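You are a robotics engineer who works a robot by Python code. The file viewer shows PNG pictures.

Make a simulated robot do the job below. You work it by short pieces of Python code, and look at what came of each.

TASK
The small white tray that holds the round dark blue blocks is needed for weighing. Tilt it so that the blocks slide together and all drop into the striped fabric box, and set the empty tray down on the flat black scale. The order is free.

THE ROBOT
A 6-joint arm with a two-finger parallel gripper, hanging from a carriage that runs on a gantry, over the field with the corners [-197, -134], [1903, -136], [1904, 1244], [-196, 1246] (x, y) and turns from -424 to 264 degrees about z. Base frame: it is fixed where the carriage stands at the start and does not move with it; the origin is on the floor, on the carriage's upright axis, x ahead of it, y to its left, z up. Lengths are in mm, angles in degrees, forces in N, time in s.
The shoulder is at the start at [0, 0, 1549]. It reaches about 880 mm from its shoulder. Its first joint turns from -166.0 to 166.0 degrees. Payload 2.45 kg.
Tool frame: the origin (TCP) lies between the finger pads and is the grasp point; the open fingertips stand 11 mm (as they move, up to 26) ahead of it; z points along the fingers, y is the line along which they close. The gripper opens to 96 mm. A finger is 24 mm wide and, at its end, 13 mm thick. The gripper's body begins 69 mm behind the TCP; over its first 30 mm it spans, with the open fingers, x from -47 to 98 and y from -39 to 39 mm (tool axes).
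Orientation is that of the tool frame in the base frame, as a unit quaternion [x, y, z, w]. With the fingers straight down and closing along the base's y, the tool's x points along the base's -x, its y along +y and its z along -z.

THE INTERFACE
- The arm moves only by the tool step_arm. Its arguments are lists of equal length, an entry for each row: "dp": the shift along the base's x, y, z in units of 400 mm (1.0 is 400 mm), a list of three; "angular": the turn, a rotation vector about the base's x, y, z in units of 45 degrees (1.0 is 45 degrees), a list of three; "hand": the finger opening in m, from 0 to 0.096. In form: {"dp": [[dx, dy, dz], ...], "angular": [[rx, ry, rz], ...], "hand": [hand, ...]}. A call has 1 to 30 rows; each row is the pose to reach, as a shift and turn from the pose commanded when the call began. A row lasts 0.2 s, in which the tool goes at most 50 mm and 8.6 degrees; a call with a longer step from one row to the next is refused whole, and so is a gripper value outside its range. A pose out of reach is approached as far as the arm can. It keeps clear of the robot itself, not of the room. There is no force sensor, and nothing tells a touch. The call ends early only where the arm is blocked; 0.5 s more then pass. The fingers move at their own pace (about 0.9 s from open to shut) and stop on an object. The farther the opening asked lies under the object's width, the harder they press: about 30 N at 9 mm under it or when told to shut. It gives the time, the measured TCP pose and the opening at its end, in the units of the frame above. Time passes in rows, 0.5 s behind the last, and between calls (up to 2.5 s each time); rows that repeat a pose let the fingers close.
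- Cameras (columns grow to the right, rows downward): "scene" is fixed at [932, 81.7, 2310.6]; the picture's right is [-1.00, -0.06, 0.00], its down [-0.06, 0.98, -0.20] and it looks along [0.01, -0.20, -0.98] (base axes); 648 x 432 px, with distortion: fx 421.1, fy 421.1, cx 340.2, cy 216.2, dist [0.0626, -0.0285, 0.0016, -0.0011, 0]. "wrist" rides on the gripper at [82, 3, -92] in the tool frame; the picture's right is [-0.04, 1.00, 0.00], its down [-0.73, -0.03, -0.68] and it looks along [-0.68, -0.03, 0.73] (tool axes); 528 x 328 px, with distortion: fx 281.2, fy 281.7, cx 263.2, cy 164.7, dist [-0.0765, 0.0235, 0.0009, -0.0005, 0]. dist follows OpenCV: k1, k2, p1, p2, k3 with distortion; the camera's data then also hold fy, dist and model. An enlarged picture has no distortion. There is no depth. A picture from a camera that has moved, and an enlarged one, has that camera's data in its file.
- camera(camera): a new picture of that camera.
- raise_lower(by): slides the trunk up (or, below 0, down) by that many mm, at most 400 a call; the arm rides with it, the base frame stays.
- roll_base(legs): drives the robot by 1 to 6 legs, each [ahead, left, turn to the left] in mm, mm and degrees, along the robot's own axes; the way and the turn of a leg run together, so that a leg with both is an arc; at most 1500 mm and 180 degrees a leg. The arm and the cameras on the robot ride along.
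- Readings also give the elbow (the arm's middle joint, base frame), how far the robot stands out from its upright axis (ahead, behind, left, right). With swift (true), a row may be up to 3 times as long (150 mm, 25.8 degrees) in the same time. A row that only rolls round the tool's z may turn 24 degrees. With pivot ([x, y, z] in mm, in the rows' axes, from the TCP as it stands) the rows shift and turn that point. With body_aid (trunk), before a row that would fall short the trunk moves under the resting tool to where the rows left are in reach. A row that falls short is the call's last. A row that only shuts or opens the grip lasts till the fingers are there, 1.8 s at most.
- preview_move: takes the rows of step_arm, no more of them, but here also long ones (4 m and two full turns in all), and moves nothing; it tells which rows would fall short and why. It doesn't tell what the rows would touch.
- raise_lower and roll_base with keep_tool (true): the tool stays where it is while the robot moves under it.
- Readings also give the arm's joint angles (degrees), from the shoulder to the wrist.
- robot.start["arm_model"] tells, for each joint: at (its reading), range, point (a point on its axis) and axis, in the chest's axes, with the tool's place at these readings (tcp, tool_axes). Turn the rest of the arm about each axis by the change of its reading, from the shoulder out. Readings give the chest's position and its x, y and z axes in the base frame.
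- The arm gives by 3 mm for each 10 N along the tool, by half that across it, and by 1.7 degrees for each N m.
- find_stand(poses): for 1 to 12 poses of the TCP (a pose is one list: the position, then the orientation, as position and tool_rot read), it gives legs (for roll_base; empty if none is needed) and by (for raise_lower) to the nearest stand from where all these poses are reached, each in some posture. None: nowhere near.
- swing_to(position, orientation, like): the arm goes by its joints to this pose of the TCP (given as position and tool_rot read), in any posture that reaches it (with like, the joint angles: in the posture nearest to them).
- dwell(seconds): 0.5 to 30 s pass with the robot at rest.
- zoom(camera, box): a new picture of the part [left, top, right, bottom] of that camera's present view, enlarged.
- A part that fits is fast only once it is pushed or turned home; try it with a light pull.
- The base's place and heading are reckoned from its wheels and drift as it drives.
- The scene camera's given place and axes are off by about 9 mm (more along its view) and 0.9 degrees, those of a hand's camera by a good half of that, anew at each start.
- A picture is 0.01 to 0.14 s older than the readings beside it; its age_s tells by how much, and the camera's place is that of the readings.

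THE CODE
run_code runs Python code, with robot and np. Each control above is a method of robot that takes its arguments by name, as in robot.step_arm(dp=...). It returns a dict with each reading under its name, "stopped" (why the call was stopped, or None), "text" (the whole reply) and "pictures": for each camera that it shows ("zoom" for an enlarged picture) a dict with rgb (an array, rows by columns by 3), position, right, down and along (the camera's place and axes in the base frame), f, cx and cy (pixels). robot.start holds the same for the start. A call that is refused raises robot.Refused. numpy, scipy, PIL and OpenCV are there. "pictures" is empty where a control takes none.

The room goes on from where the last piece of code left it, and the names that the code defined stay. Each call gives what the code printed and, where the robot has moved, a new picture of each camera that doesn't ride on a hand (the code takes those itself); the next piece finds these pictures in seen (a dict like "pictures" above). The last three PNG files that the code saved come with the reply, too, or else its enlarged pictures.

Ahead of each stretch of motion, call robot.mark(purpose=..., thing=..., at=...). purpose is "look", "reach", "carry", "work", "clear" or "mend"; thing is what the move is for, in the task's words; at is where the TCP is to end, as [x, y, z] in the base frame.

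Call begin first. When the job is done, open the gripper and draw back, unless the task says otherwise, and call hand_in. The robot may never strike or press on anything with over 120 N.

Request:
begin()

```text
The code runs in /workdir/runs/start0.
time: 0.0
position: [196.1, -471.0, 1057.6]
tool_rot: [0.0, 1.0, 0.0, -0.001]
width: 96.2
joint angles: [67.5, 29.3, 0.0, 71.6, 0.0, -100.9, -67.5]
elbow: [80.5, -190.6, 1258.7]
trunk travel left (down, up): [-583.0, 19.0]
robot x, y, heading: [-1.3, -0.1, -0.1]
stands out: [308.0, 94.0, 104.0, 541.0]
chest position: [-0.3, -0.0, 1549.3]
chest axes: [[1.0, 0.0, 0.0], [0.0, 1.0, 0.0], [0.0, 0.0, 1.0]]
at 0 s; pictures: scene
```

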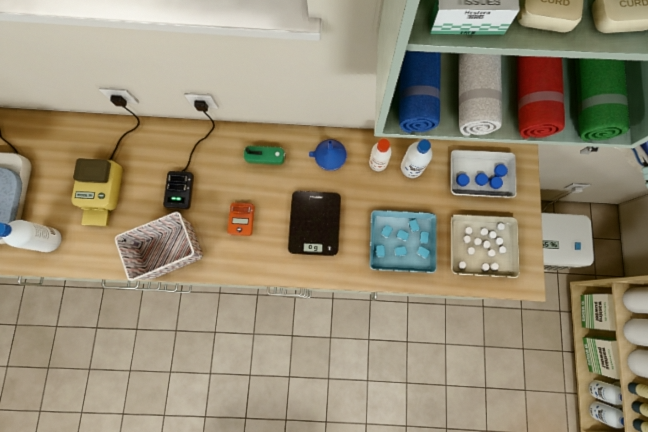

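```python
import json
from PIL import Image
print(robot.start.keys())
print(robot.start['arm_model'])
print({k:v for k,v in robot.start['pictures']['scene'].items() if k!='rgb'})
z1=robot.zoom(camera='scene',box=[430,130,538,202])
z2=robot.zoom(camera='scene',box=[100,200,220,290])
z3=robot.zoom(camera='scene',box=[260,175,380,265])
print(z1['text'])
print({k:v for k,v in z1['pictures']['zoom'].items() if k!='rgb'}, z1['pictures']['zoom']['rgb'].shape)
```

```text
dict_keys(['stopped', 'text', 'time', 'position', 'tool_rot', 'width', 'joint angles', 'elbow', 'trunk travel left (down, up)', 'robot x, y, heading', 'stands out', 'chest position', 'chest axes', 'pictures', 'arm_model'])
{'at': [67.48, 29.32, 0.0, 71.58, 0.0, -100.91, -67.48], 'range': [[-164.0, 164.0], [-66.0, 124.0], [0.0, 0.0], [2.0, 147.0], [-164.0, 164.0], [-115.0, 55.0], [-172.0, 172.0]], 'point': [[0.0, 0.0, 100.9], [0.0, 0.0, 0.0], [19.9, -48.0, -92.6], [78.6, -189.5, -290.8], [117.8, -284.1, -308.2], [195.6, -471.6, -269.1], [195.6, -471.6, -339.1]], 'axis': [[0.0, 0.0, -1.0], [-0.9237, -0.3831, 0.0], [0.0, 0.0, 0.0], [-0.9237, -0.3831, 0.0], [0.3762, -0.907, 0.1891], [-0.9237, -0.3831, 0.0001], [-0.0001, 0.0, -1.0]], 'slides': [False, False, False, False, False, False, False], 'tcp': [195.6, -471.6, -490.7], 'tool_axes': [[-1.0, 0.0, 0.0001], [0.0, 1.0, 0.0], [-0.0001, 0.0, -1.0]]}
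{'position': array([ 932. ,   81.7, 2310.6]), 'right': array([-0.998 , -0.0627,  0.    ]), 'down': array([-0.0615,  0.9782, -0.1984]), 'along': array([ 0.0124, -0.198 , -0.9801]), 'f': 421.1, 'cx': 340.2, 'cy': 216.2, 'fy': 421.1, 'dist': array([ 0.0626, -0.0285,  0.0016, -0.0011,  0.    ]), 'model': 'radial', 'age_s': 0.06}
6.09 times; it has an f, cx and cy of its own
{'position': array([ 932. ,   81.7, 2310.6]), 'right': array([-0.998 , -0.0627,  0.    ]), 'down': array([-0.0615,  0.9782, -0.1984]), 'along': array([ 0.0124, -0.198 , -0.9801]), 'f': 2562.5, 'cx': -543.9, 'cy': 522.5, 'age_s': 0.06} (436, 648, 3)
at 0 s; pictures: 002_zoom.png, 003_zoom.png, 004_zoom.png
```

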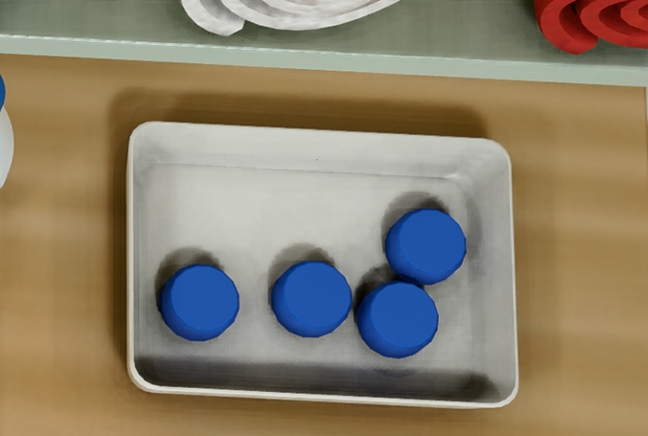

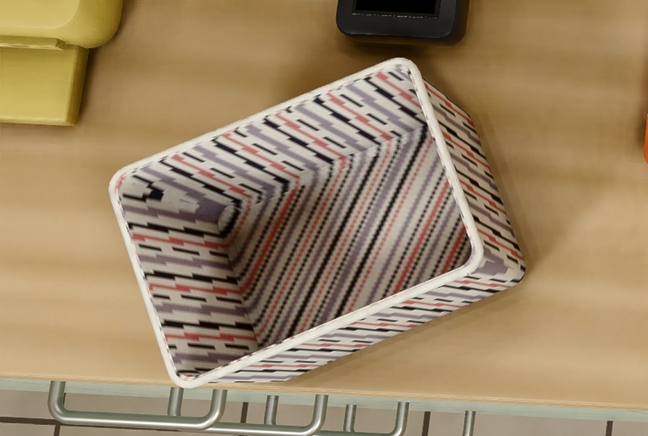

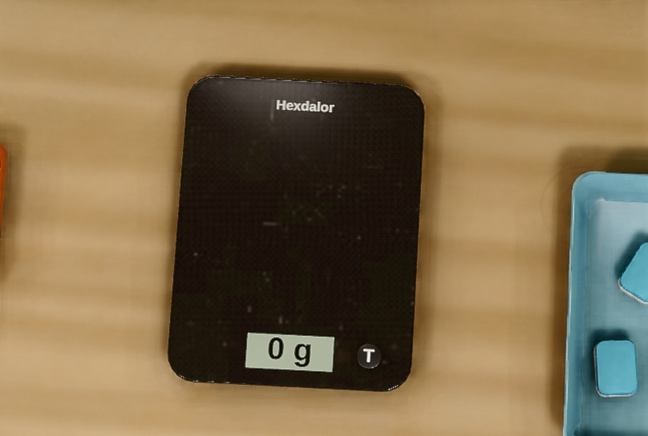

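```python
Z={'tray':z1['pictures']['zoom'],'box':z2['pictures']['zoom'],'scale':z3['pictures']['zoom']}
w=robot.camera(camera='wrist')
W0=w['pictures']['wrist']
print({k:v for k,v in W0.items() if k!='rgb'})
Image.fromarray(W0['rgb']).resize((1056,656),Image.LANCZOS).save('w0.png')
za=robot.zoom(camera='scene',box=[324,0,648,216])
Image.fromarray(za['pictures']['zoom']['rgb']).resize((1296,864),Image.LANCZOS).save('za.png')
S0=robot.start['pictures']['scene']
Image.fromarray(S0['rgb']).resize((1296,864),Image.LANCZOS).save('s0.png')
```

```text
{'position': array([ 113. , -467.5, 1149.5]), 'right': array([0.0403, 0.9992, 0.001 ]), 'down': array([ 0.7334, -0.0303,  0.6791]), 'along': array([ 0.6786, -0.0266, -0.7341]), 'f': 281.2, 'cx': 263.2, 'cy': 164.7, 'fy': 281.7, 'dist': array([-0.0765,  0.0235,  0.0009, -0.0005,  0.    ]), 'model': 'radial', 'age_s': 0.029}
at 0 s; pictures: w0.png, za.png, s0.png
```

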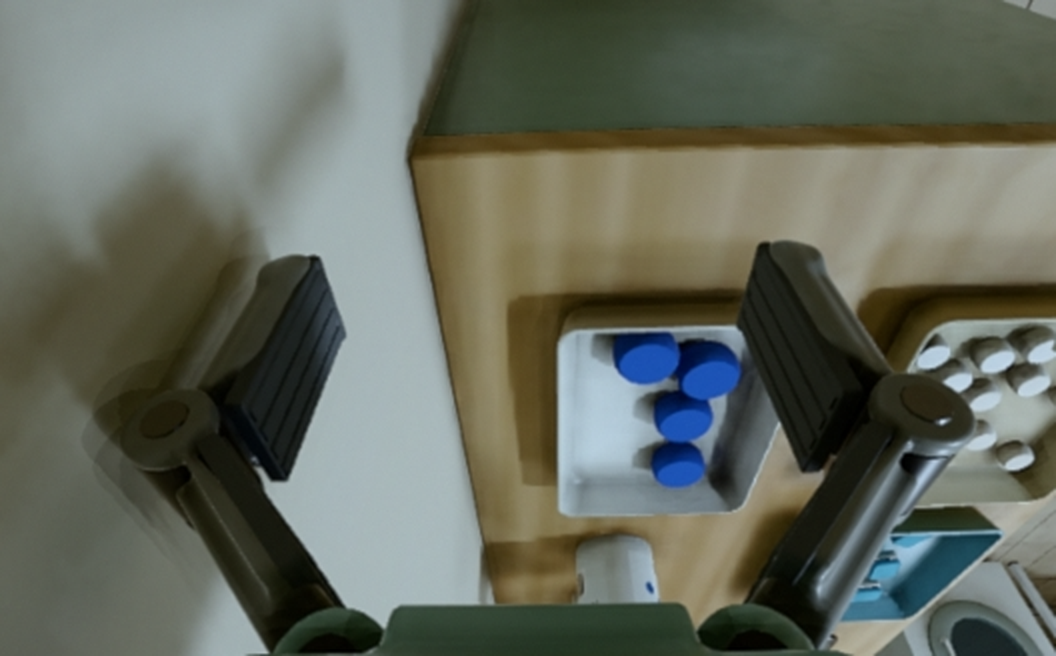

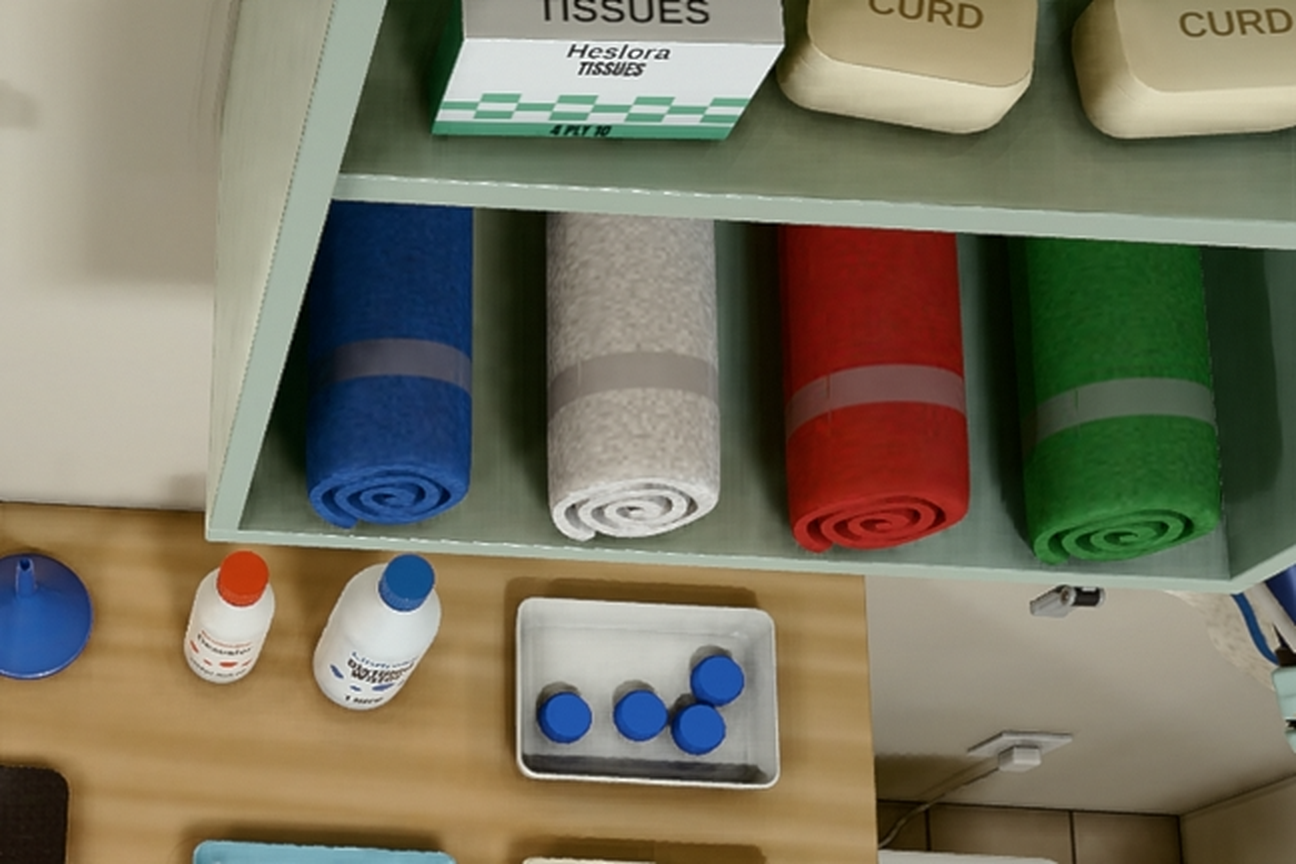

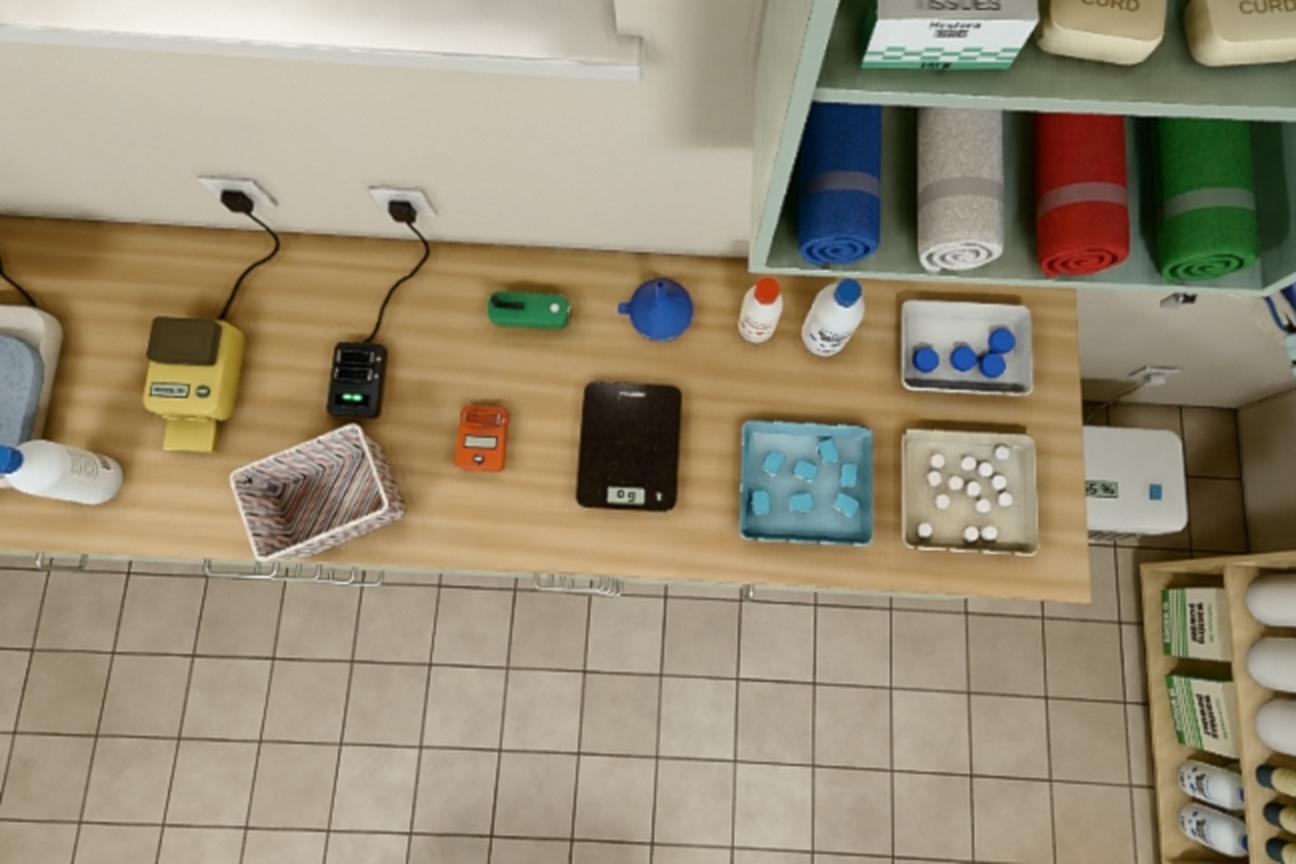

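```python
import cv2
from scipy.spatial.transform import Rotation as R
def ray(P,u,v):
    if 'dist' in P and P.get('dist') is not None:
        K=np.array([[P['f'],0,P['cx']],[0,P.get('fy',P['f']),P['cy']],[0,0,1]])
        x,y=cv2.undistortPoints(np.array([[[u,v]]],float),K,np.array(P['dist'],float))[0,0]
    else:
        x=(u-P['cx'])/P['f']; y=(v-P['cy'])/P['f']
    d=np.array(P['along'])+x*np.array(P['right'])+y*np.array(P['down'])
    return np.array(P['position'],float),d/np.linalg.norm(d)
def onz(P,u,v,z):
    o,d=ray(P,u,v); return o+d*(z-o[2])/d[2]
def ony(P,u,v,y):
    o,d=ray(P,u,v); return o+d*(y-o[1])/d[1]
def onx(P,u,v,x):
    o,d=ray(P,u,v); return o+d*(x-o[0])/d[0]
def tri(*rs):
    A=np.zeros((3,3));b=np.zeros(3)
    for o,d in rs:
        M=np.eye(3)-np.outer(d,d);A+=M;b+=M@o
    p=np.linalg.solve(A,b)
    return p.round(1),[round(float(np.linalg.norm(np.cross(p-o,d))),1) for o,d in rs]
def proj(P,p):
    q=np.array(p,float)-P['position']
    c=np.array([q@P['right'],q@P['down'],q@P['along']])
    K=np.array([[P['f'],0,P['cx']],[0,P.get('fy',P['f']),P['cy']],[0,0,1]])
    d=np.array(P['dist'],float) if P.get('dist') is not None else np.zeros(5)
    return cv2.projectPoints(c.reshape(1,3),np.zeros(3),np.zeros(3),K,d)[0][0,0]
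wz=robot.zoom(camera='wrist',box=[240,130,420,280])['pictures']['zoom']
print(wz['rgb'].shape,{k:v for k,v in wz.items() if k!='rgb'})
wz2=robot.zoom(camera='wrist',box=[180,0,528,216])['pictures']['zoom']
sz=robot.zoom(camera='scene',box=[540,100,648,172])['pictures']['zoom']
```

```text
(328, 528, 3) {'position': array([ 113. , -467.5, 1149.5]), 'right': array([0.0403, 0.9992, 0.001 ]), 'down': array([ 0.7334, -0.0303,  0.6791]), 'along': array([ 0.6786, -0.0266, -0.7341]), 'f': 598.1, 'cx': 116.4, 'cy': 75.6, 'age_s': 0.029}
at 0 s; pictures: 007_zoom.png, 008_zoom.png, 009_zoom.png
```

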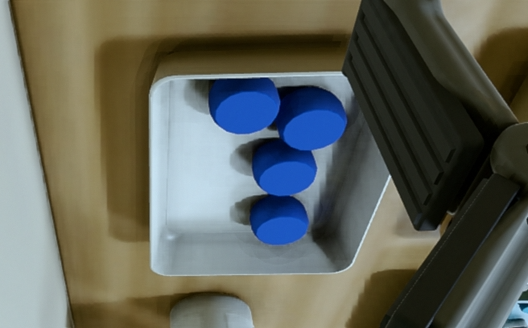

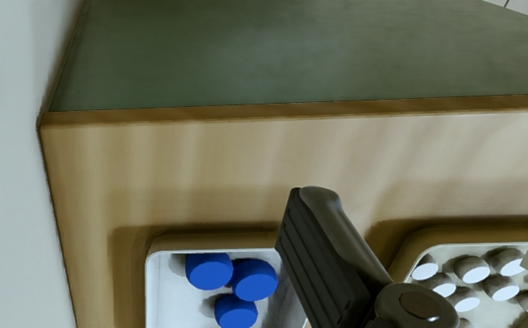

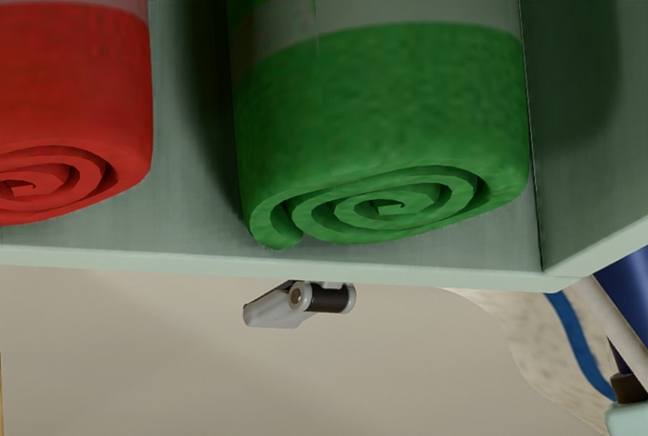

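```python
T=Z['tray']
# block tops
for a,b in [((203,298),(280,231)),((315,296),(286,178)),((402,317),(316,131)),((430,243),(245,111))]:
    print('block',tri(ray(T,*a),ray(wz,*b)))
# rim corners (virtual sharp)
for a,b in [((129,120),(150,276)),((126,391),(349,274)),((511,139),(149,76))]:
    print('rim',tri(ray(T,*a),ray(wz,*b)))
# fingertip
print('finger', proj(sz,[196,-471+48+6,1047]))
ZA=za['pictures']['zoom']
for z in (800,830,850,870,900):
    print(z,'counter end scene',onz(S0,544,300,z).round(),onz(S0,538.5,147,z).round(),'wrist',onz(wz2,40,127,z).round(),onz(wz2,527,108,z).round(), 'wall',onz(S0,370,129,z).round(),onz(S0,0,108,z).round(),onz(W0,241,270,z).round())
```

```text
block (array([ 527.3, -359.7,  889. ]), [4.6, 4.6])
block (array([ 462.1, -365.1,  887.5]), [5.1, 5.1])
block (array([ 411.8, -354.5,  888.8]), [6.1, 6.1])
block (array([ 394.5, -401.4,  885.3]), [5.7, 5.7])
rim (array([ 574.5, -461.6,  898.9]), [4.1, 4.1])
rim (array([ 573.9, -298.9,  901.1]), [4.2, 4.2])
rim (array([ 351.5, -463.3,  896. ]), [5.9, 5.9])
finger [285.27368725 330.07240852]
800 counter end scene [226.  28. 800.] [ 227. -534.  800.] wrist [ 277. -550.  800.] [ 277. -113.  800.] wall [ 859. -569.  800.] [2247. -558.  800.] [ 809. -554.  800.]
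830 counter end scene [240.  29. 830.] [ 241. -522.  830.] wrist [ 263. -543.  830.] [ 263. -144.  830.] wall [ 860. -556.  830.] [2220. -545.  830.] [ 750. -546.  830.]
850 counter end scene [249.  30. 850.] [ 250. -514.  850.] wrist [ 254. -538.  850.] [ 254. -164.  850.] wall [ 861. -548.  850.] [2203. -537.  850.] [ 710. -541.  850.]
870 counter end scene [259.  30. 870.] [ 260. -506.  870.] wrist [ 244. -534.  870.] [ 244. -184.  870.] wall [ 862. -539.  870.] [2186. -528.  870.] [ 670. -536.  870.]
900 counter end scene [273.  31. 900.] [ 274. -493.  900.] wrist [ 230. -527.  900.] [ 230. -215.  900.] wall [ 864. -526.  900.] [2160. -515.  900.] [ 610. -529.  900.]
at 0 s; pictures: none, as the robot has not moved
```

```python
def big(P,name,s=2,grid=False):
    im=Image.fromarray(P['rgb']); im=im.resize((im.width*s,im.height*s),Image.BICUBIC); im.save(name)
zs=robot.zoom(camera='scene',box=[340,20,520,140])['pictures']['zoom']
big(zs,'a.png'); big(Z['box'],'b.png'); big(T,'c.png')
for z in (853,870,880):
    print(z,[onz(Z['scale'],u,v,z).round() for u,v in [(187,74),(427,85),(411,393),(166,383),(369,356),(246,333),(334,337)]])
```

```text
853 [array([1129., -296.,  853.]), array([ 952., -299.,  853.]), array([949., -72., 853.]), array([1124.,  -68.,  853.]), array([981., -96., 853.]), array([1070., -107.,  853.]), array([1007., -108.,  853.])]
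870 [array([1127., -292.,  870.]), array([ 951., -295.,  870.]), array([949., -70., 870.]), array([1122.,  -66.,  870.]), array([980., -94., 870.]), array([1068., -105.,  870.]), array([1006., -106.,  870.])]
880 [array([1125., -289.,  880.]), array([ 951., -292.,  880.]), array([949., -69., 880.]), array([1121.,  -65.,  880.]), array([980., -93., 880.]), array([1068., -104.,  880.]), array([1005., -105.,  880.])]
at 0 s; pictures: a.png, b.png, c.png
```

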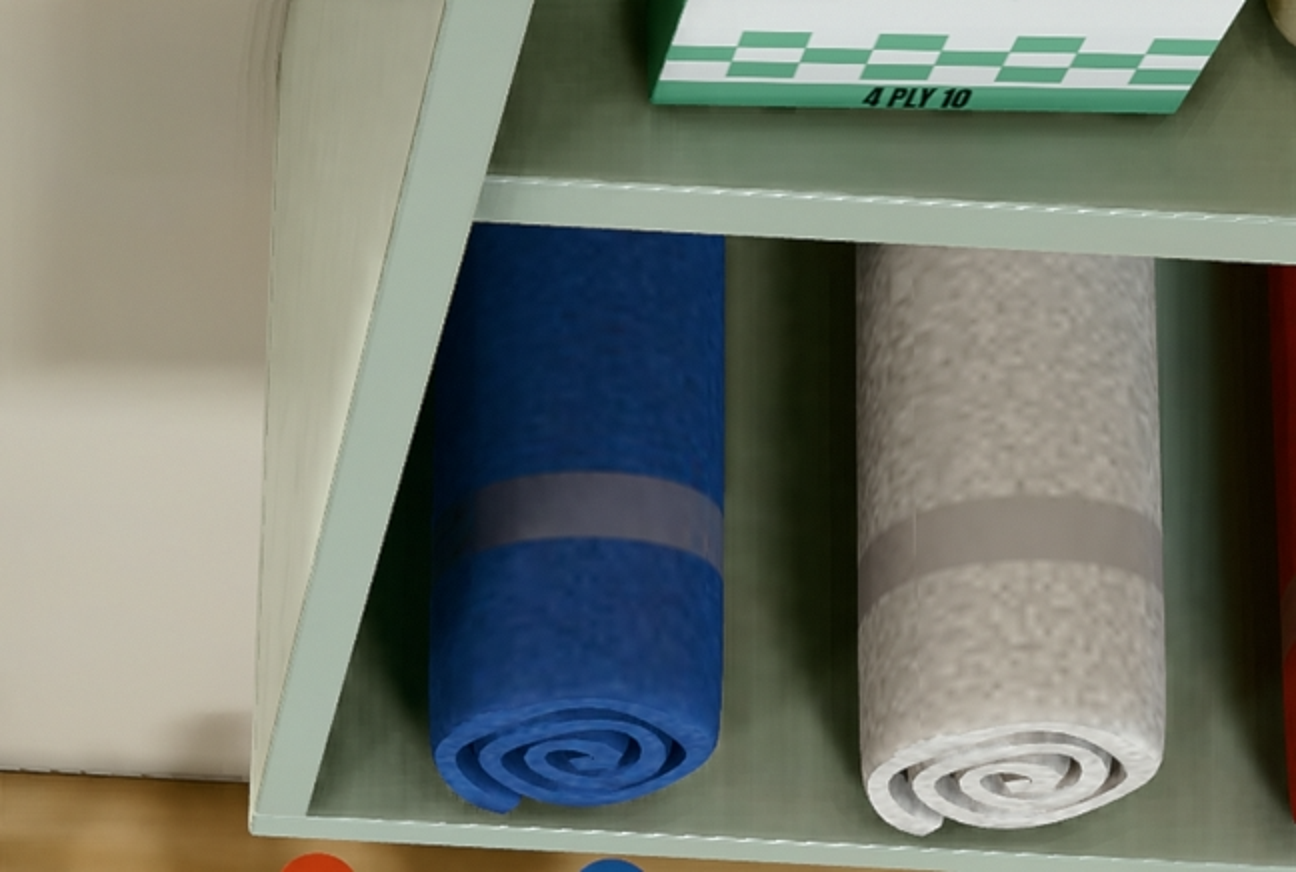

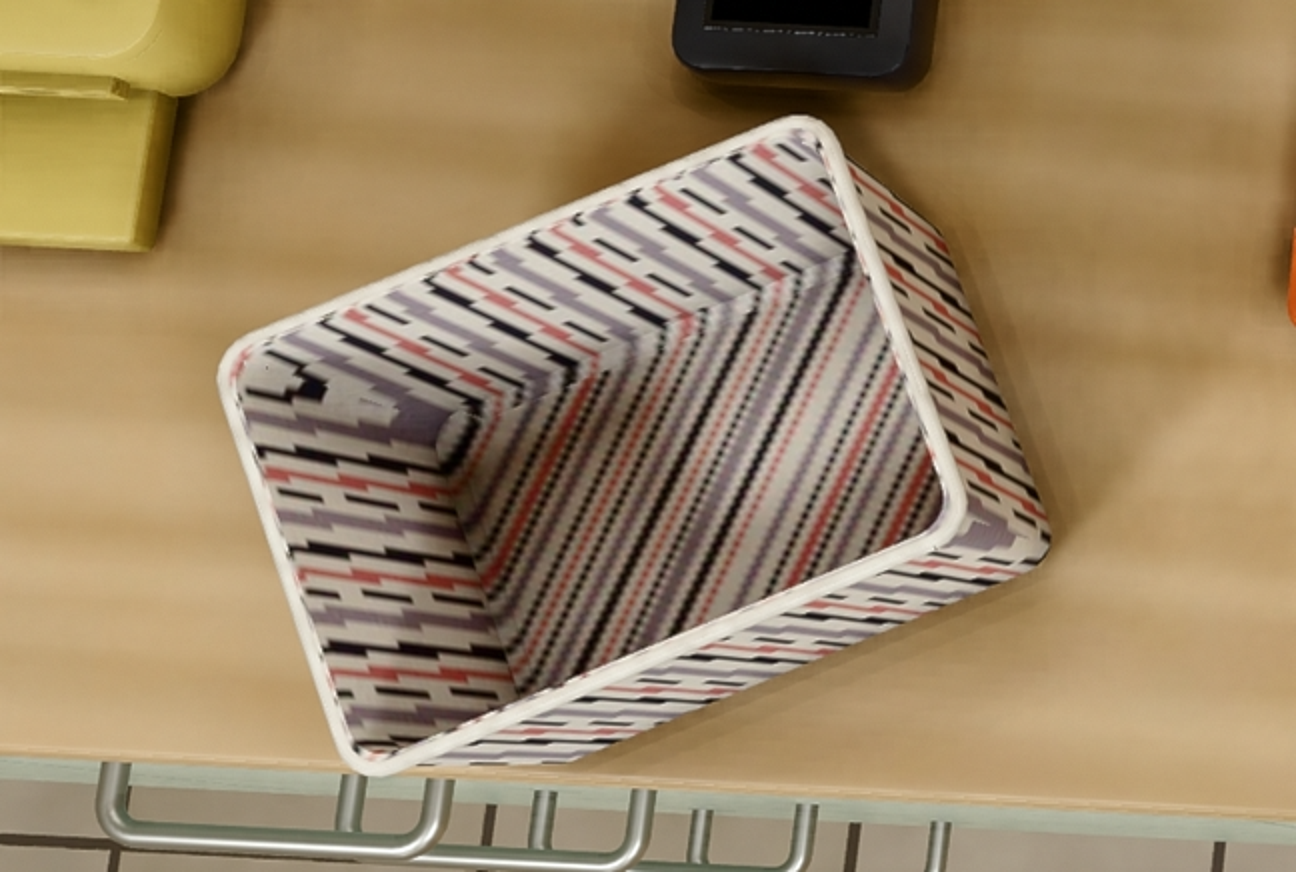

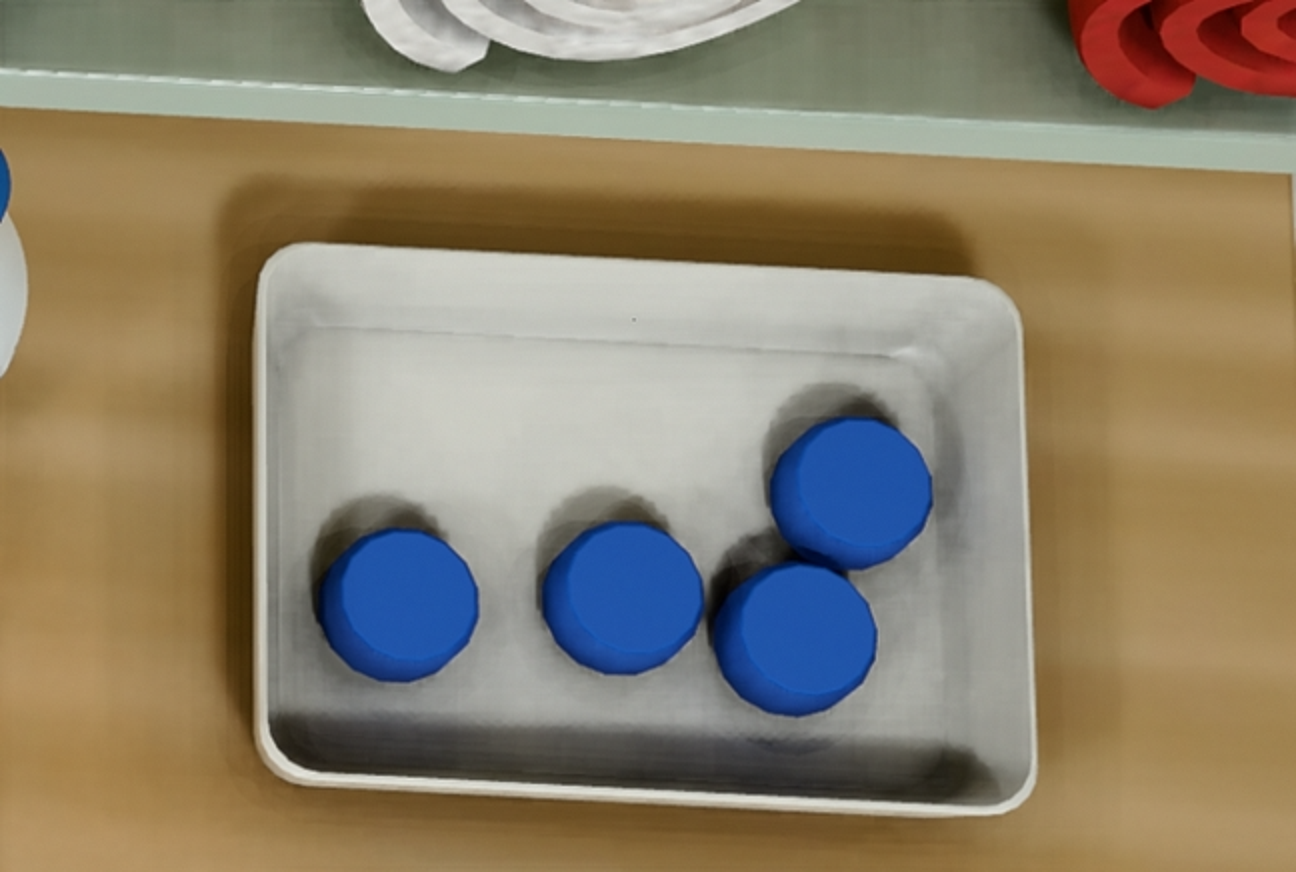

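```python
B=Z['box']; zt=853
def h2(P,u,v,z): return onz(P,(u+.5)/2-.5,(v+.5)/2-.5,z)
for h in (100,120,140,160):
    top=np.array([h2(B,u,v,zt+h) for u,v in [(212,357),(822,103),(975,530),(358,788)]])
    c=top.mean(0); a=(top[0]+top[3]-top[1]-top[2])/2; L=np.linalg.norm(a); a/=L; n=np.array([-a[1],a[0],0]); Wd=((top[2]+top[3]-top[0]-top[1])/2)@n
    f=lambda u,v,z:(((h2(B,u,v,z)-c)@a).round(),((h2(B,u,v,z)-c)@n).round())
    print(h,c.round(),'L',L.round(),'W',Wd.round(),'ang',np.degrees(np.arctan2(a[1],a[0])).round(1))
    print('   outer right',f(940,232,zt),f(1045,525,zt),'outer front',f(1020,575,zt),f(580,761,zt),'inner left',f(450,490,zt+4),f(518,690,zt+4),'inner back',f(520,405,zt+4),f(850,255,zt+4))
print('tray')
for h in (40,46,52,58):
    top=np.array([h2(T,u,v,zt+h) for u,v in [(257,240),(1021,280),(1040,820),(252,783)]])
    c=top.mean(0); a=(top[0]+top[3]-top[1]-top[2])/2; L=np.linalg.norm(a); a/=L; n=np.array([-a[1],a[0],0]); Wd=((top[2]+top[3]-top[0]-top[1])/2)@n
    f=lambda u,v,z:(((h2(T,u,v,z)-c)@a).round(),((h2(T,u,v,z)-c)@n).round())
    print(h,c.round(),'L',L.round(),'W',Wd.round(),'ang',np.degrees(np.arctan2(a[1],a[0])).round(1))
    print('   floor back',f(320,325,zt+3),f(880,356,zt+3),'floor right',f(932,420,zt+3),f(942,720,zt+3),'floor left',f(278,400,zt+3))
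print('shelf')
for v in (330,360,390): print(ony(zs,265/2,v/2,-545).round())
for z in (1350,1400,1450): print(z,onz(zs,250/2,833/2,z).round(),onz(sz,585,292,z).round())
```

```text
100 [1536.  -59.  953.] L 214.0 W 156.0 ang 27.1
   outer right (np.float64(-104.0), np.float64(-52.0)) (np.float64(-103.0), np.float64(63.0)) outer front (np.float64(-89.0), np.float64(76.0)) (np.float64(75.0), np.float64(76.0)) inner left (np.float64(85.0), np.float64(-32.0)) (np.float64(86.0), np.float64(45.0)) inner back (np.float64(53.0), np.float64(-51.0)) (np.float64(-73.0), np.float64(-56.0))
120 [1527.  -57.  973.] L 211.0 W 154.0 ang 27.1
   outer right (np.float64(-97.0), np.float64(-58.0)) (np.float64(-96.0), np.float64(57.0)) outer front (np.float64(-82.0), np.float64(70.0)) (np.float64(82.0), np.float64(70.0)) inner left (np.float64(92.0), np.float64(-38.0)) (np.float64(93.0), np.float64(39.0)) inner back (np.float64(60.0), np.float64(-57.0)) (np.float64(-66.0), np.float64(-61.0))
140 [1518.  -55.  993.] L 208.0 W 152.0 ang 27.1
   outer right (np.float64(-90.0), np.float64(-64.0)) (np.float64(-89.0), np.float64(51.0)) outer front (np.float64(-75.0), np.float64(64.0)) (np.float64(89.0), np.float64(64.0)) inner left (np.float64(99.0), np.float64(-44.0)) (np.float64(100.0), np.float64(33.0)) inner back (np.float64(67.0), np.float64(-63.0)) (np.float64(-59.0), np.float64(-67.0))
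160 [1510.  -53. 1013.] L 205.0 W 149.0 ang 27.1
   outer right (np.float64(-83.0), np.float64(-70.0)) (np.float64(-82.0), np.float64(45.0)) outer front (np.float64(-68.0), np.float64(58.0)) (np.float64(96.0), np.float64(58.0)) inner left (np.float64(106.0), np.float64(-50.0)) (np.float64(107.0), np.float64(27.0)) inner back (np.float64(74.0), np.float64(-69.0)) (np.float64(-52.0), np.float64(-73.0))
tray
40 [ 462. -388.  893.] L 223.0 W 163.0 ang 0.6
   floor back (np.float64(83.0), np.float64(-70.0)) (np.float64(-84.0), np.float64(-69.0)) floor right (np.float64(-99.0), np.float64(-50.0)) (np.float64(-99.0), np.float64(42.0)) floor left (np.float64(95.0), np.float64(-46.0))
46 [ 464. -386.  899.] L 222.0 W 162.0 ang 0.6
   floor back (np.float64(81.0), np.float64(-72.0)) (np.float64(-86.0), np.float64(-71.0)) floor right (np.float64(-101.0), np.float64(-52.0)) (np.float64(-101.0), np.float64(40.0)) floor left (np.float64(93.0), np.float64(-48.0))
52 [ 466. -384.  905.] L 221.0 W 161.0 ang 0.6
   floor back (np.float64(79.0), np.float64(-74.0)) (np.float64(-88.0), np.float64(-73.0)) floor right (np.float64(-103.0), np.float64(-54.0)) (np.float64(-103.0), np.float64(38.0)) floor left (np.float64(91.0), np.float64(-50.0))
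58 [ 468. -382.  911.] L 220.0 W 161.0 ang 0.6
   floor back (np.float64(77.0), np.float64(-76.0)) (np.float64(-90.0), np.float64(-75.0)) floor right (np.float64(-105.0), np.float64(-56.0)) (np.float64(-105.0), np.float64(36.0)) floor left (np.float64(89.0), np.float64(-52.0))
shelf
[ 873. -545. 1275.]
[ 871. -545. 1255.]
[ 869. -545. 1233.]
1350 [ 874. -316. 1350.] [ 254. -321. 1350.]
1400 [ 877. -295. 1400.] [ 289. -300. 1400.]
1450 [ 880. -274. 1450.] [ 325. -279. 1450.]
at 0 s; pictures: none, as the robot has not moved
```

```python
wa=robot.zoom(camera='wrist',box=[262,140,402,227])['pictures']['zoom']
wb=robot.zoom(camera='wrist',box=[262,190,402,277])['pictures']['zoom']
def enh(P,name,s=2,g=0.7):
    im=(255*(P['rgb']/255.)**g).astype(np.uint8); im=Image.fromarray(im); im.resize((im.width*s,im.height*s),Image.BICUBIC).save(name)
enh(wa,'a.png');enh(wb,'b.png')
```

```text
at 0 s; pictures: a.png, b.png
```

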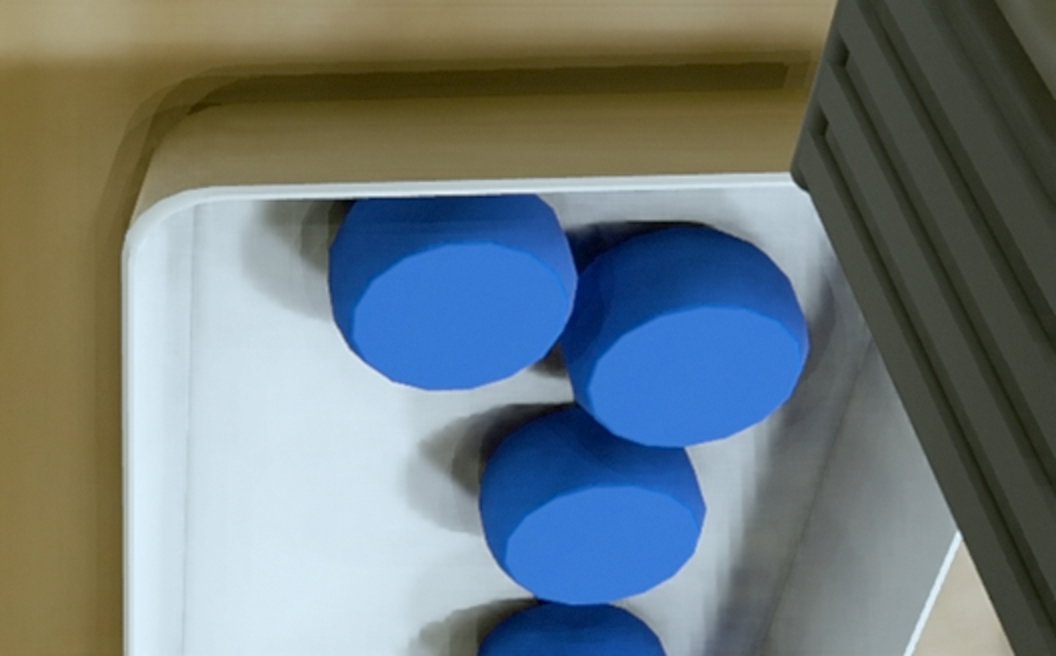

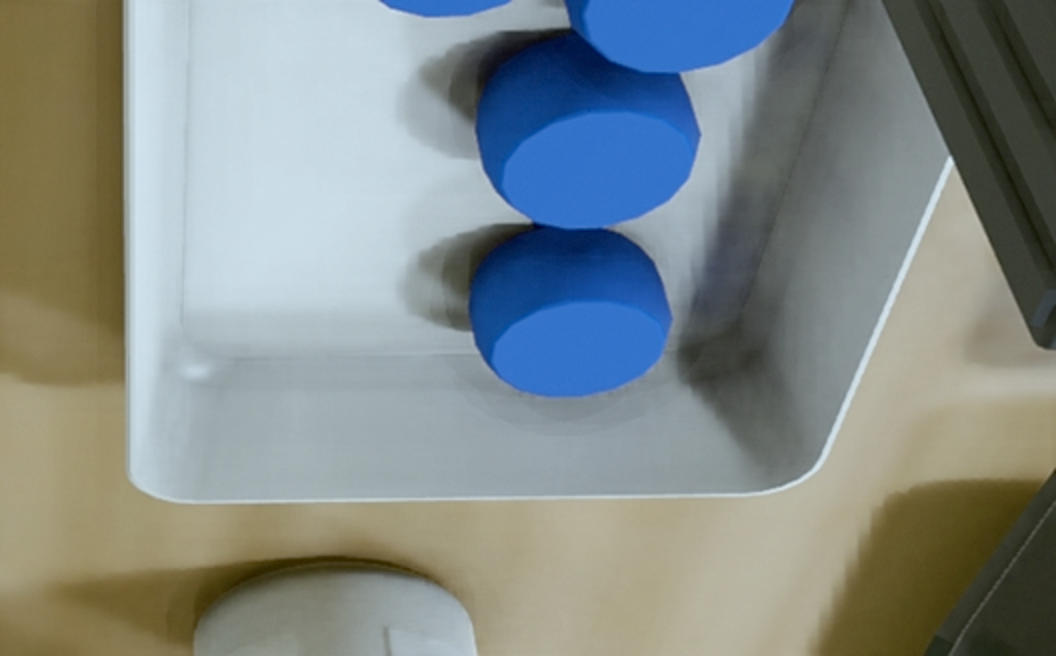

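```python
zk=robot.zoom(camera='scene',box=[330,0,440,73])['pictures']['zoom']
big(zk,'a.png')
zr=robot.zoom(camera='scene',box=[540,120,648,192])['pictures']['zoom']
big(zr,'b.png')
for z in (1250,1300,1350,1400,1450):
    p=onz(zs,250/2,833/2,z); q=p.copy(); q[1]=-545
    print(z,p.round(),(proj(zk,q)*2).round(),(proj(zk,q+[0,0,200])*2).round())
```

```text
1250 [ 868. -357. 1250.] [564. 834.] [654. 282.]
1300 [ 871. -336. 1300.] [570. 714.] [666. 106.]
1350 [ 874. -316. 1350.] [576. 582.] [679. -90.]
1400 [ 877. -295. 1400.] [584. 437.] [ 694. -310.]
1450 [ 880. -274. 1450.] [591. 278.] [ 711. -557.]
at 0 s; pictures: a.png, b.png
```

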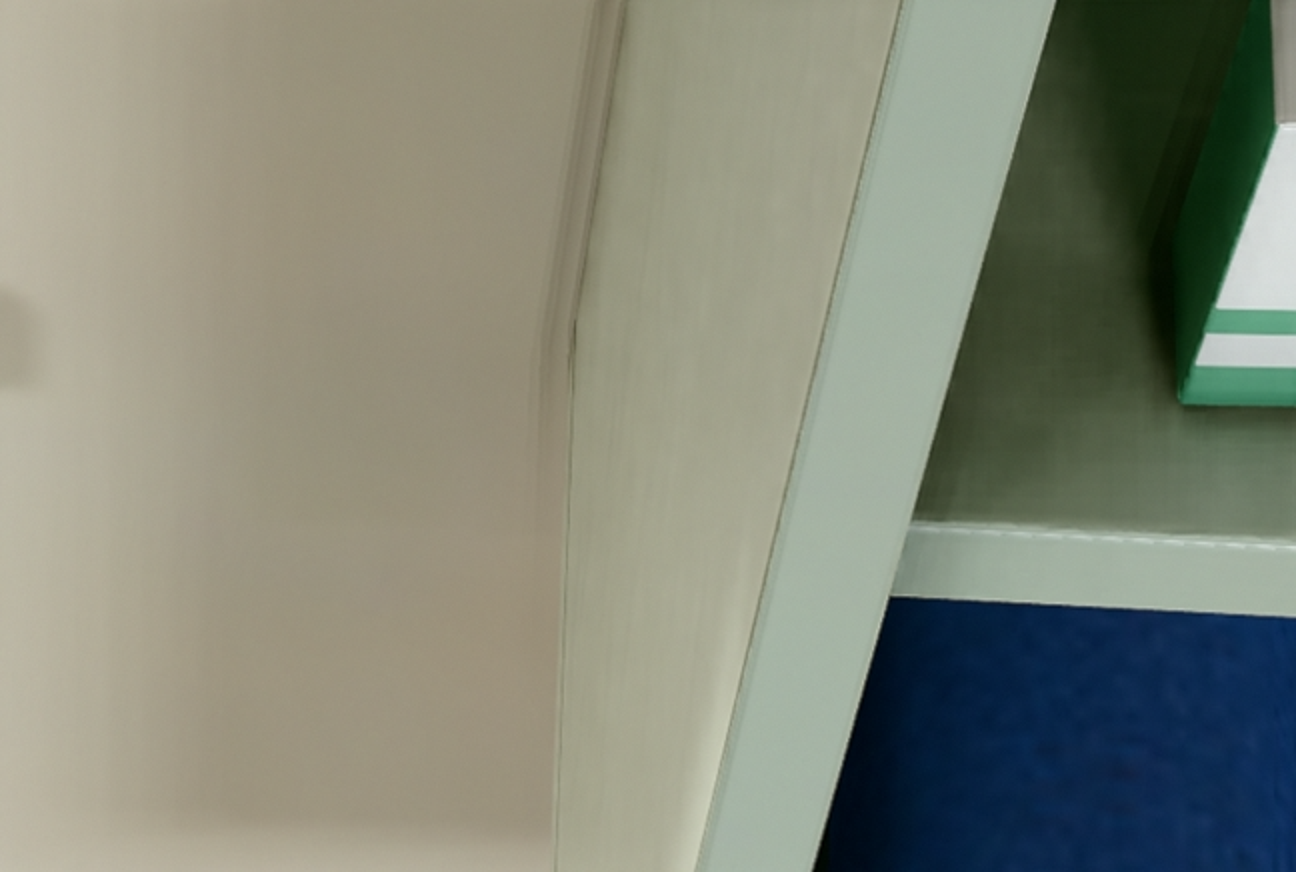

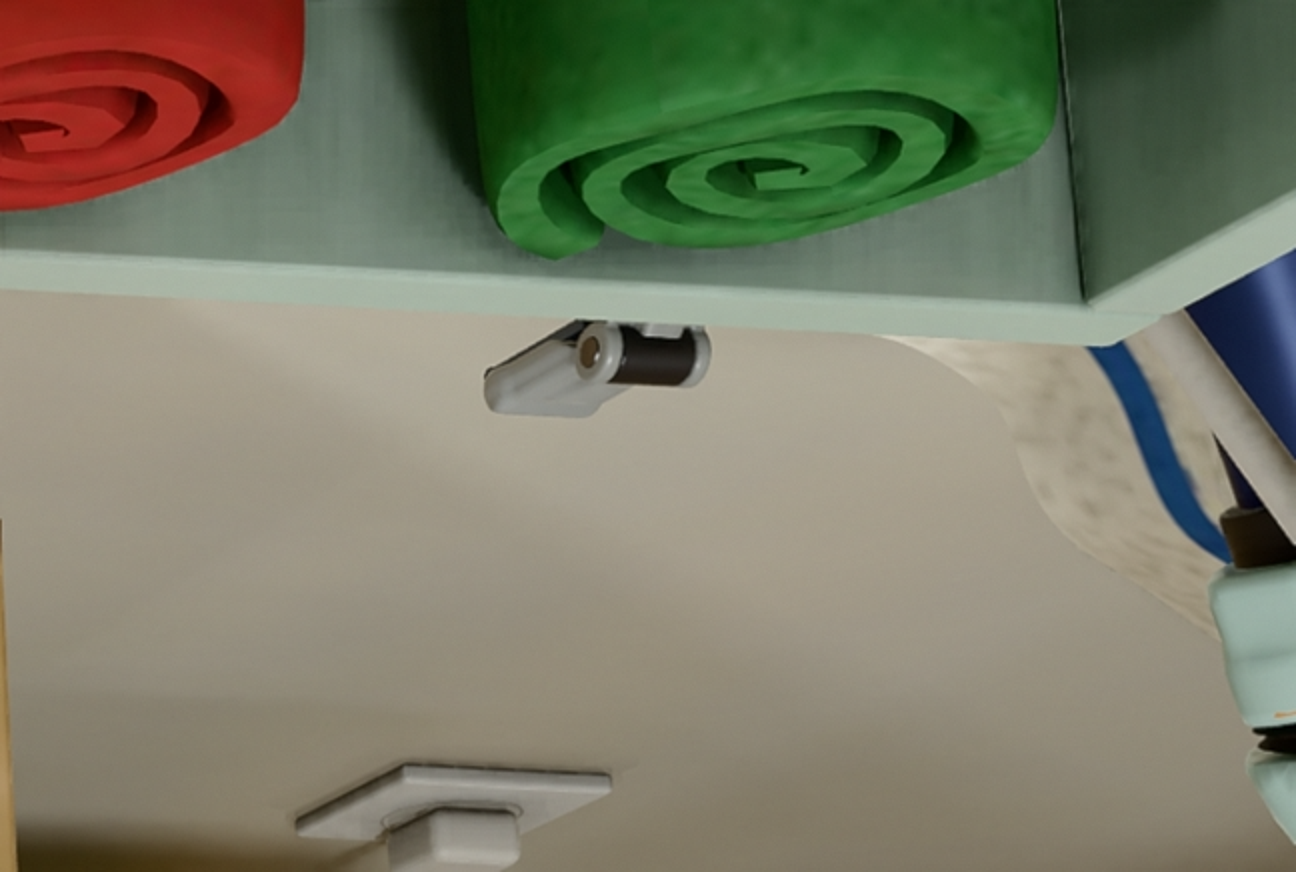

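```python
for z in (893,897,901,905):
    print('rim z',z,'back',h2(wb,123,0,z).round(1),h2(wb,126,460,z).round(1),'far',h2(wb,190,503,z).round(1),h2(wb,740,497,z).round(1))
    print('       front',h2(wb,830,450,z).round(1),h2(wb,951,165,z).round(1),'near',h2(wa,220,187,z).round(1),h2(wa,790,173,z).round(1))
for z in (853,857,861):
    print('floor z',z,'back',h2(wb,187,100,z).round(1),'far',h2(wb,230,357,z).round(1),'front',h2(wb,745,310,z).round(1),h2(wb,850,0,z).round(1),'near outer',h2(wa,250,103,z).round(1),h2(wa,790,88,z).round(1))
# block tops
for a,b in [((411,594),(wb,578,347)),((634,587),(wb,600,170)),((808,628),(wa,696,376)),((862,483),(wa,463,315))]:
    print(tri(ray(T,(a[0]+.5)/2-.5,(a[1]+.5)/2-.5),ray(b[0],(b[1]+.5)/2-.5,(b[2]+.5)/2-.5)), h2(b[0],b[1],b[2],885).round())
print('dia',np.linalg.norm(h2(wa,352,320,885)-h2(wa,574,305,885)))
```

```text
rim z 893 back [ 397.4 -458.   893. ] [ 561.4 -457.8  893. ] far [ 582.4 -442.1  893. ] [ 585.2 -307.1  893. ]
       front [ 563.8 -290.1  893. ] [ 453.9 -290.9  893. ] near [ 351.4 -441.3  893. ] [ 352.1 -346.1  893. ]
rim z 897 back [ 393.  -458.1  897. ] [ 554.4 -457.9  897. ] far [ 575.1 -442.5  897. ] [ 577.8 -309.6  897. ]
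       front [ 556.8 -292.8  897. ] [ 448.6 -293.7  897. ] near [ 347.6 -441.7  897. ] [ 348.4 -348.   897. ]
rim z 901 back [ 388.5 -458.3  901. ] [ 547.4 -458.1  901. ] far [ 567.7 -442.9  901. ] [ 570.4 -312.1  901. ]
       front [ 549.8 -295.6  901. ] [ 443.3 -296.4  901. ] near [ 343.9 -442.1  901. ] [ 344.6 -349.9  901. ]
rim z 905 back [ 384.1 -458.4  905. ] [ 540.4 -458.2  905. ] far [ 560.4 -443.3  905. ] [ 563.1 -314.6  905. ]
       front [ 542.8 -298.4  905. ] [ 438.  -299.2  905. ] near [ 340.2 -442.5  905. ] [ 340.9 -351.8  905. ]
floor z 853 back [ 475.9 -442.2  853. ] far [ 581.  -429.1  853. ] front [ 564.9 -299.5  853. ] [ 448.2 -300.6  853. ] near outer [ 367.3 -432.2  853. ] [ 367.7 -331.8  853. ]
floor z 857 back [ 471.  -442.5  857. ] far [ 574.7 -429.6  857. ] front [ 558.8 -301.8  857. ] [ 443.7 -302.8  857. ] near outer [ 363.8 -432.7  857. ] [ 364.3 -333.6  857. ]
floor z 861 back [ 466.1 -442.8  861. ] far [ 568.3 -430.2  861. ] front [ 552.8 -304.   861. ] [ 439.2 -305.1  861. ] near outer [ 360.4 -433.2  861. ] [ 360.9 -335.4  861. ]
(array([ 525.9, -359.6,  889.6]), [5.4, 5.4]) [ 530. -353.  885.]
(array([ 461.2, -365.2,  889.3]), [6.2, 6.2]) [ 463. -358.  885.]
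(array([ 410.7, -356.1,  888.9]), [6.5, 6.5]) [ 411. -349.  885.]
(array([ 394.4, -401.1,  887. ]), [6.5, 6.5]) [ 393. -395.  885.]
dia 40.439163697721234
at 0 s; pictures: none, as the robot has not moved
```

```python
from scipy.optimize import least_squares
st=robot.start
Rt=R.from_quat(st['tool_rot']); p0=np.array(st['position'])
for q in [(12,-48,11),(-12,-48,11),(12,48,11),(-12,48,11)]:
    print(q,(proj(W0,p0+Rt.apply(q))*2+.5).round(1))
fl=robot.zoom(camera='wrist',box=[80,110,220,250])['pictures']['zoom']
fr=robot.zoom(camera='wrist',box=[330,110,470,250])['pictures']['zoom']
enh(fl,'a.png',2,0.6);enh(fr,'b.png',2,0.6)
AM=st['arm_model']
def fk(q):
    Rr=R.identity(); t=np.zeros(3); pts=[]
    for i in range(7):
        pt=np.array(AM['point'][i]); pts.append(Rr.apply(pt)+t)
        if i==2: continue
        r=R.from_rotvec(np.array(AM['axis'][i])*np.radians(q[i]-AM['at'][i]))
        t=t+Rr.apply(pt-r.apply(pt)); Rr=Rr*r
    return Rr.apply(AM['tcp'])+t, Rr*R.from_matrix(np.array(AM['tool_axes']).T), pts
idx=[0,1,3,4,5,6]
lo=np.array([AM['range'][i][0] for i in idx]);hi=np.array([AM['range'][i][1] for i in idx])
def ik(p,r,chest,q0):
    def f(x):
        q=np.zeros(7);q[idx]=x;a,b,_=fk(q)
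        return np.r_[a+chest-p,300*(b*r.inv()).as_rotvec()]
    s=least_squares(f,np.clip(np.array(q0)[idx],lo+.1,hi-.1),bounds=(lo,hi))
    q=np.zeros(7);q[idx]=s.x
    return q,np.linalg.norm(s.fun)
print(fk(AM['at'])[:1])
```

```text
(12, -48, 11) [310.6 258. ]
(-12, -48, 11) [338.6 335.5]
(12, 48, 11) [740.7 243.4]
(-12, 48, 11) [720.2 323.9]
(array([ 195.6, -471.6, -490.7]),)
at 0 s; pictures: a.png, b.png
```

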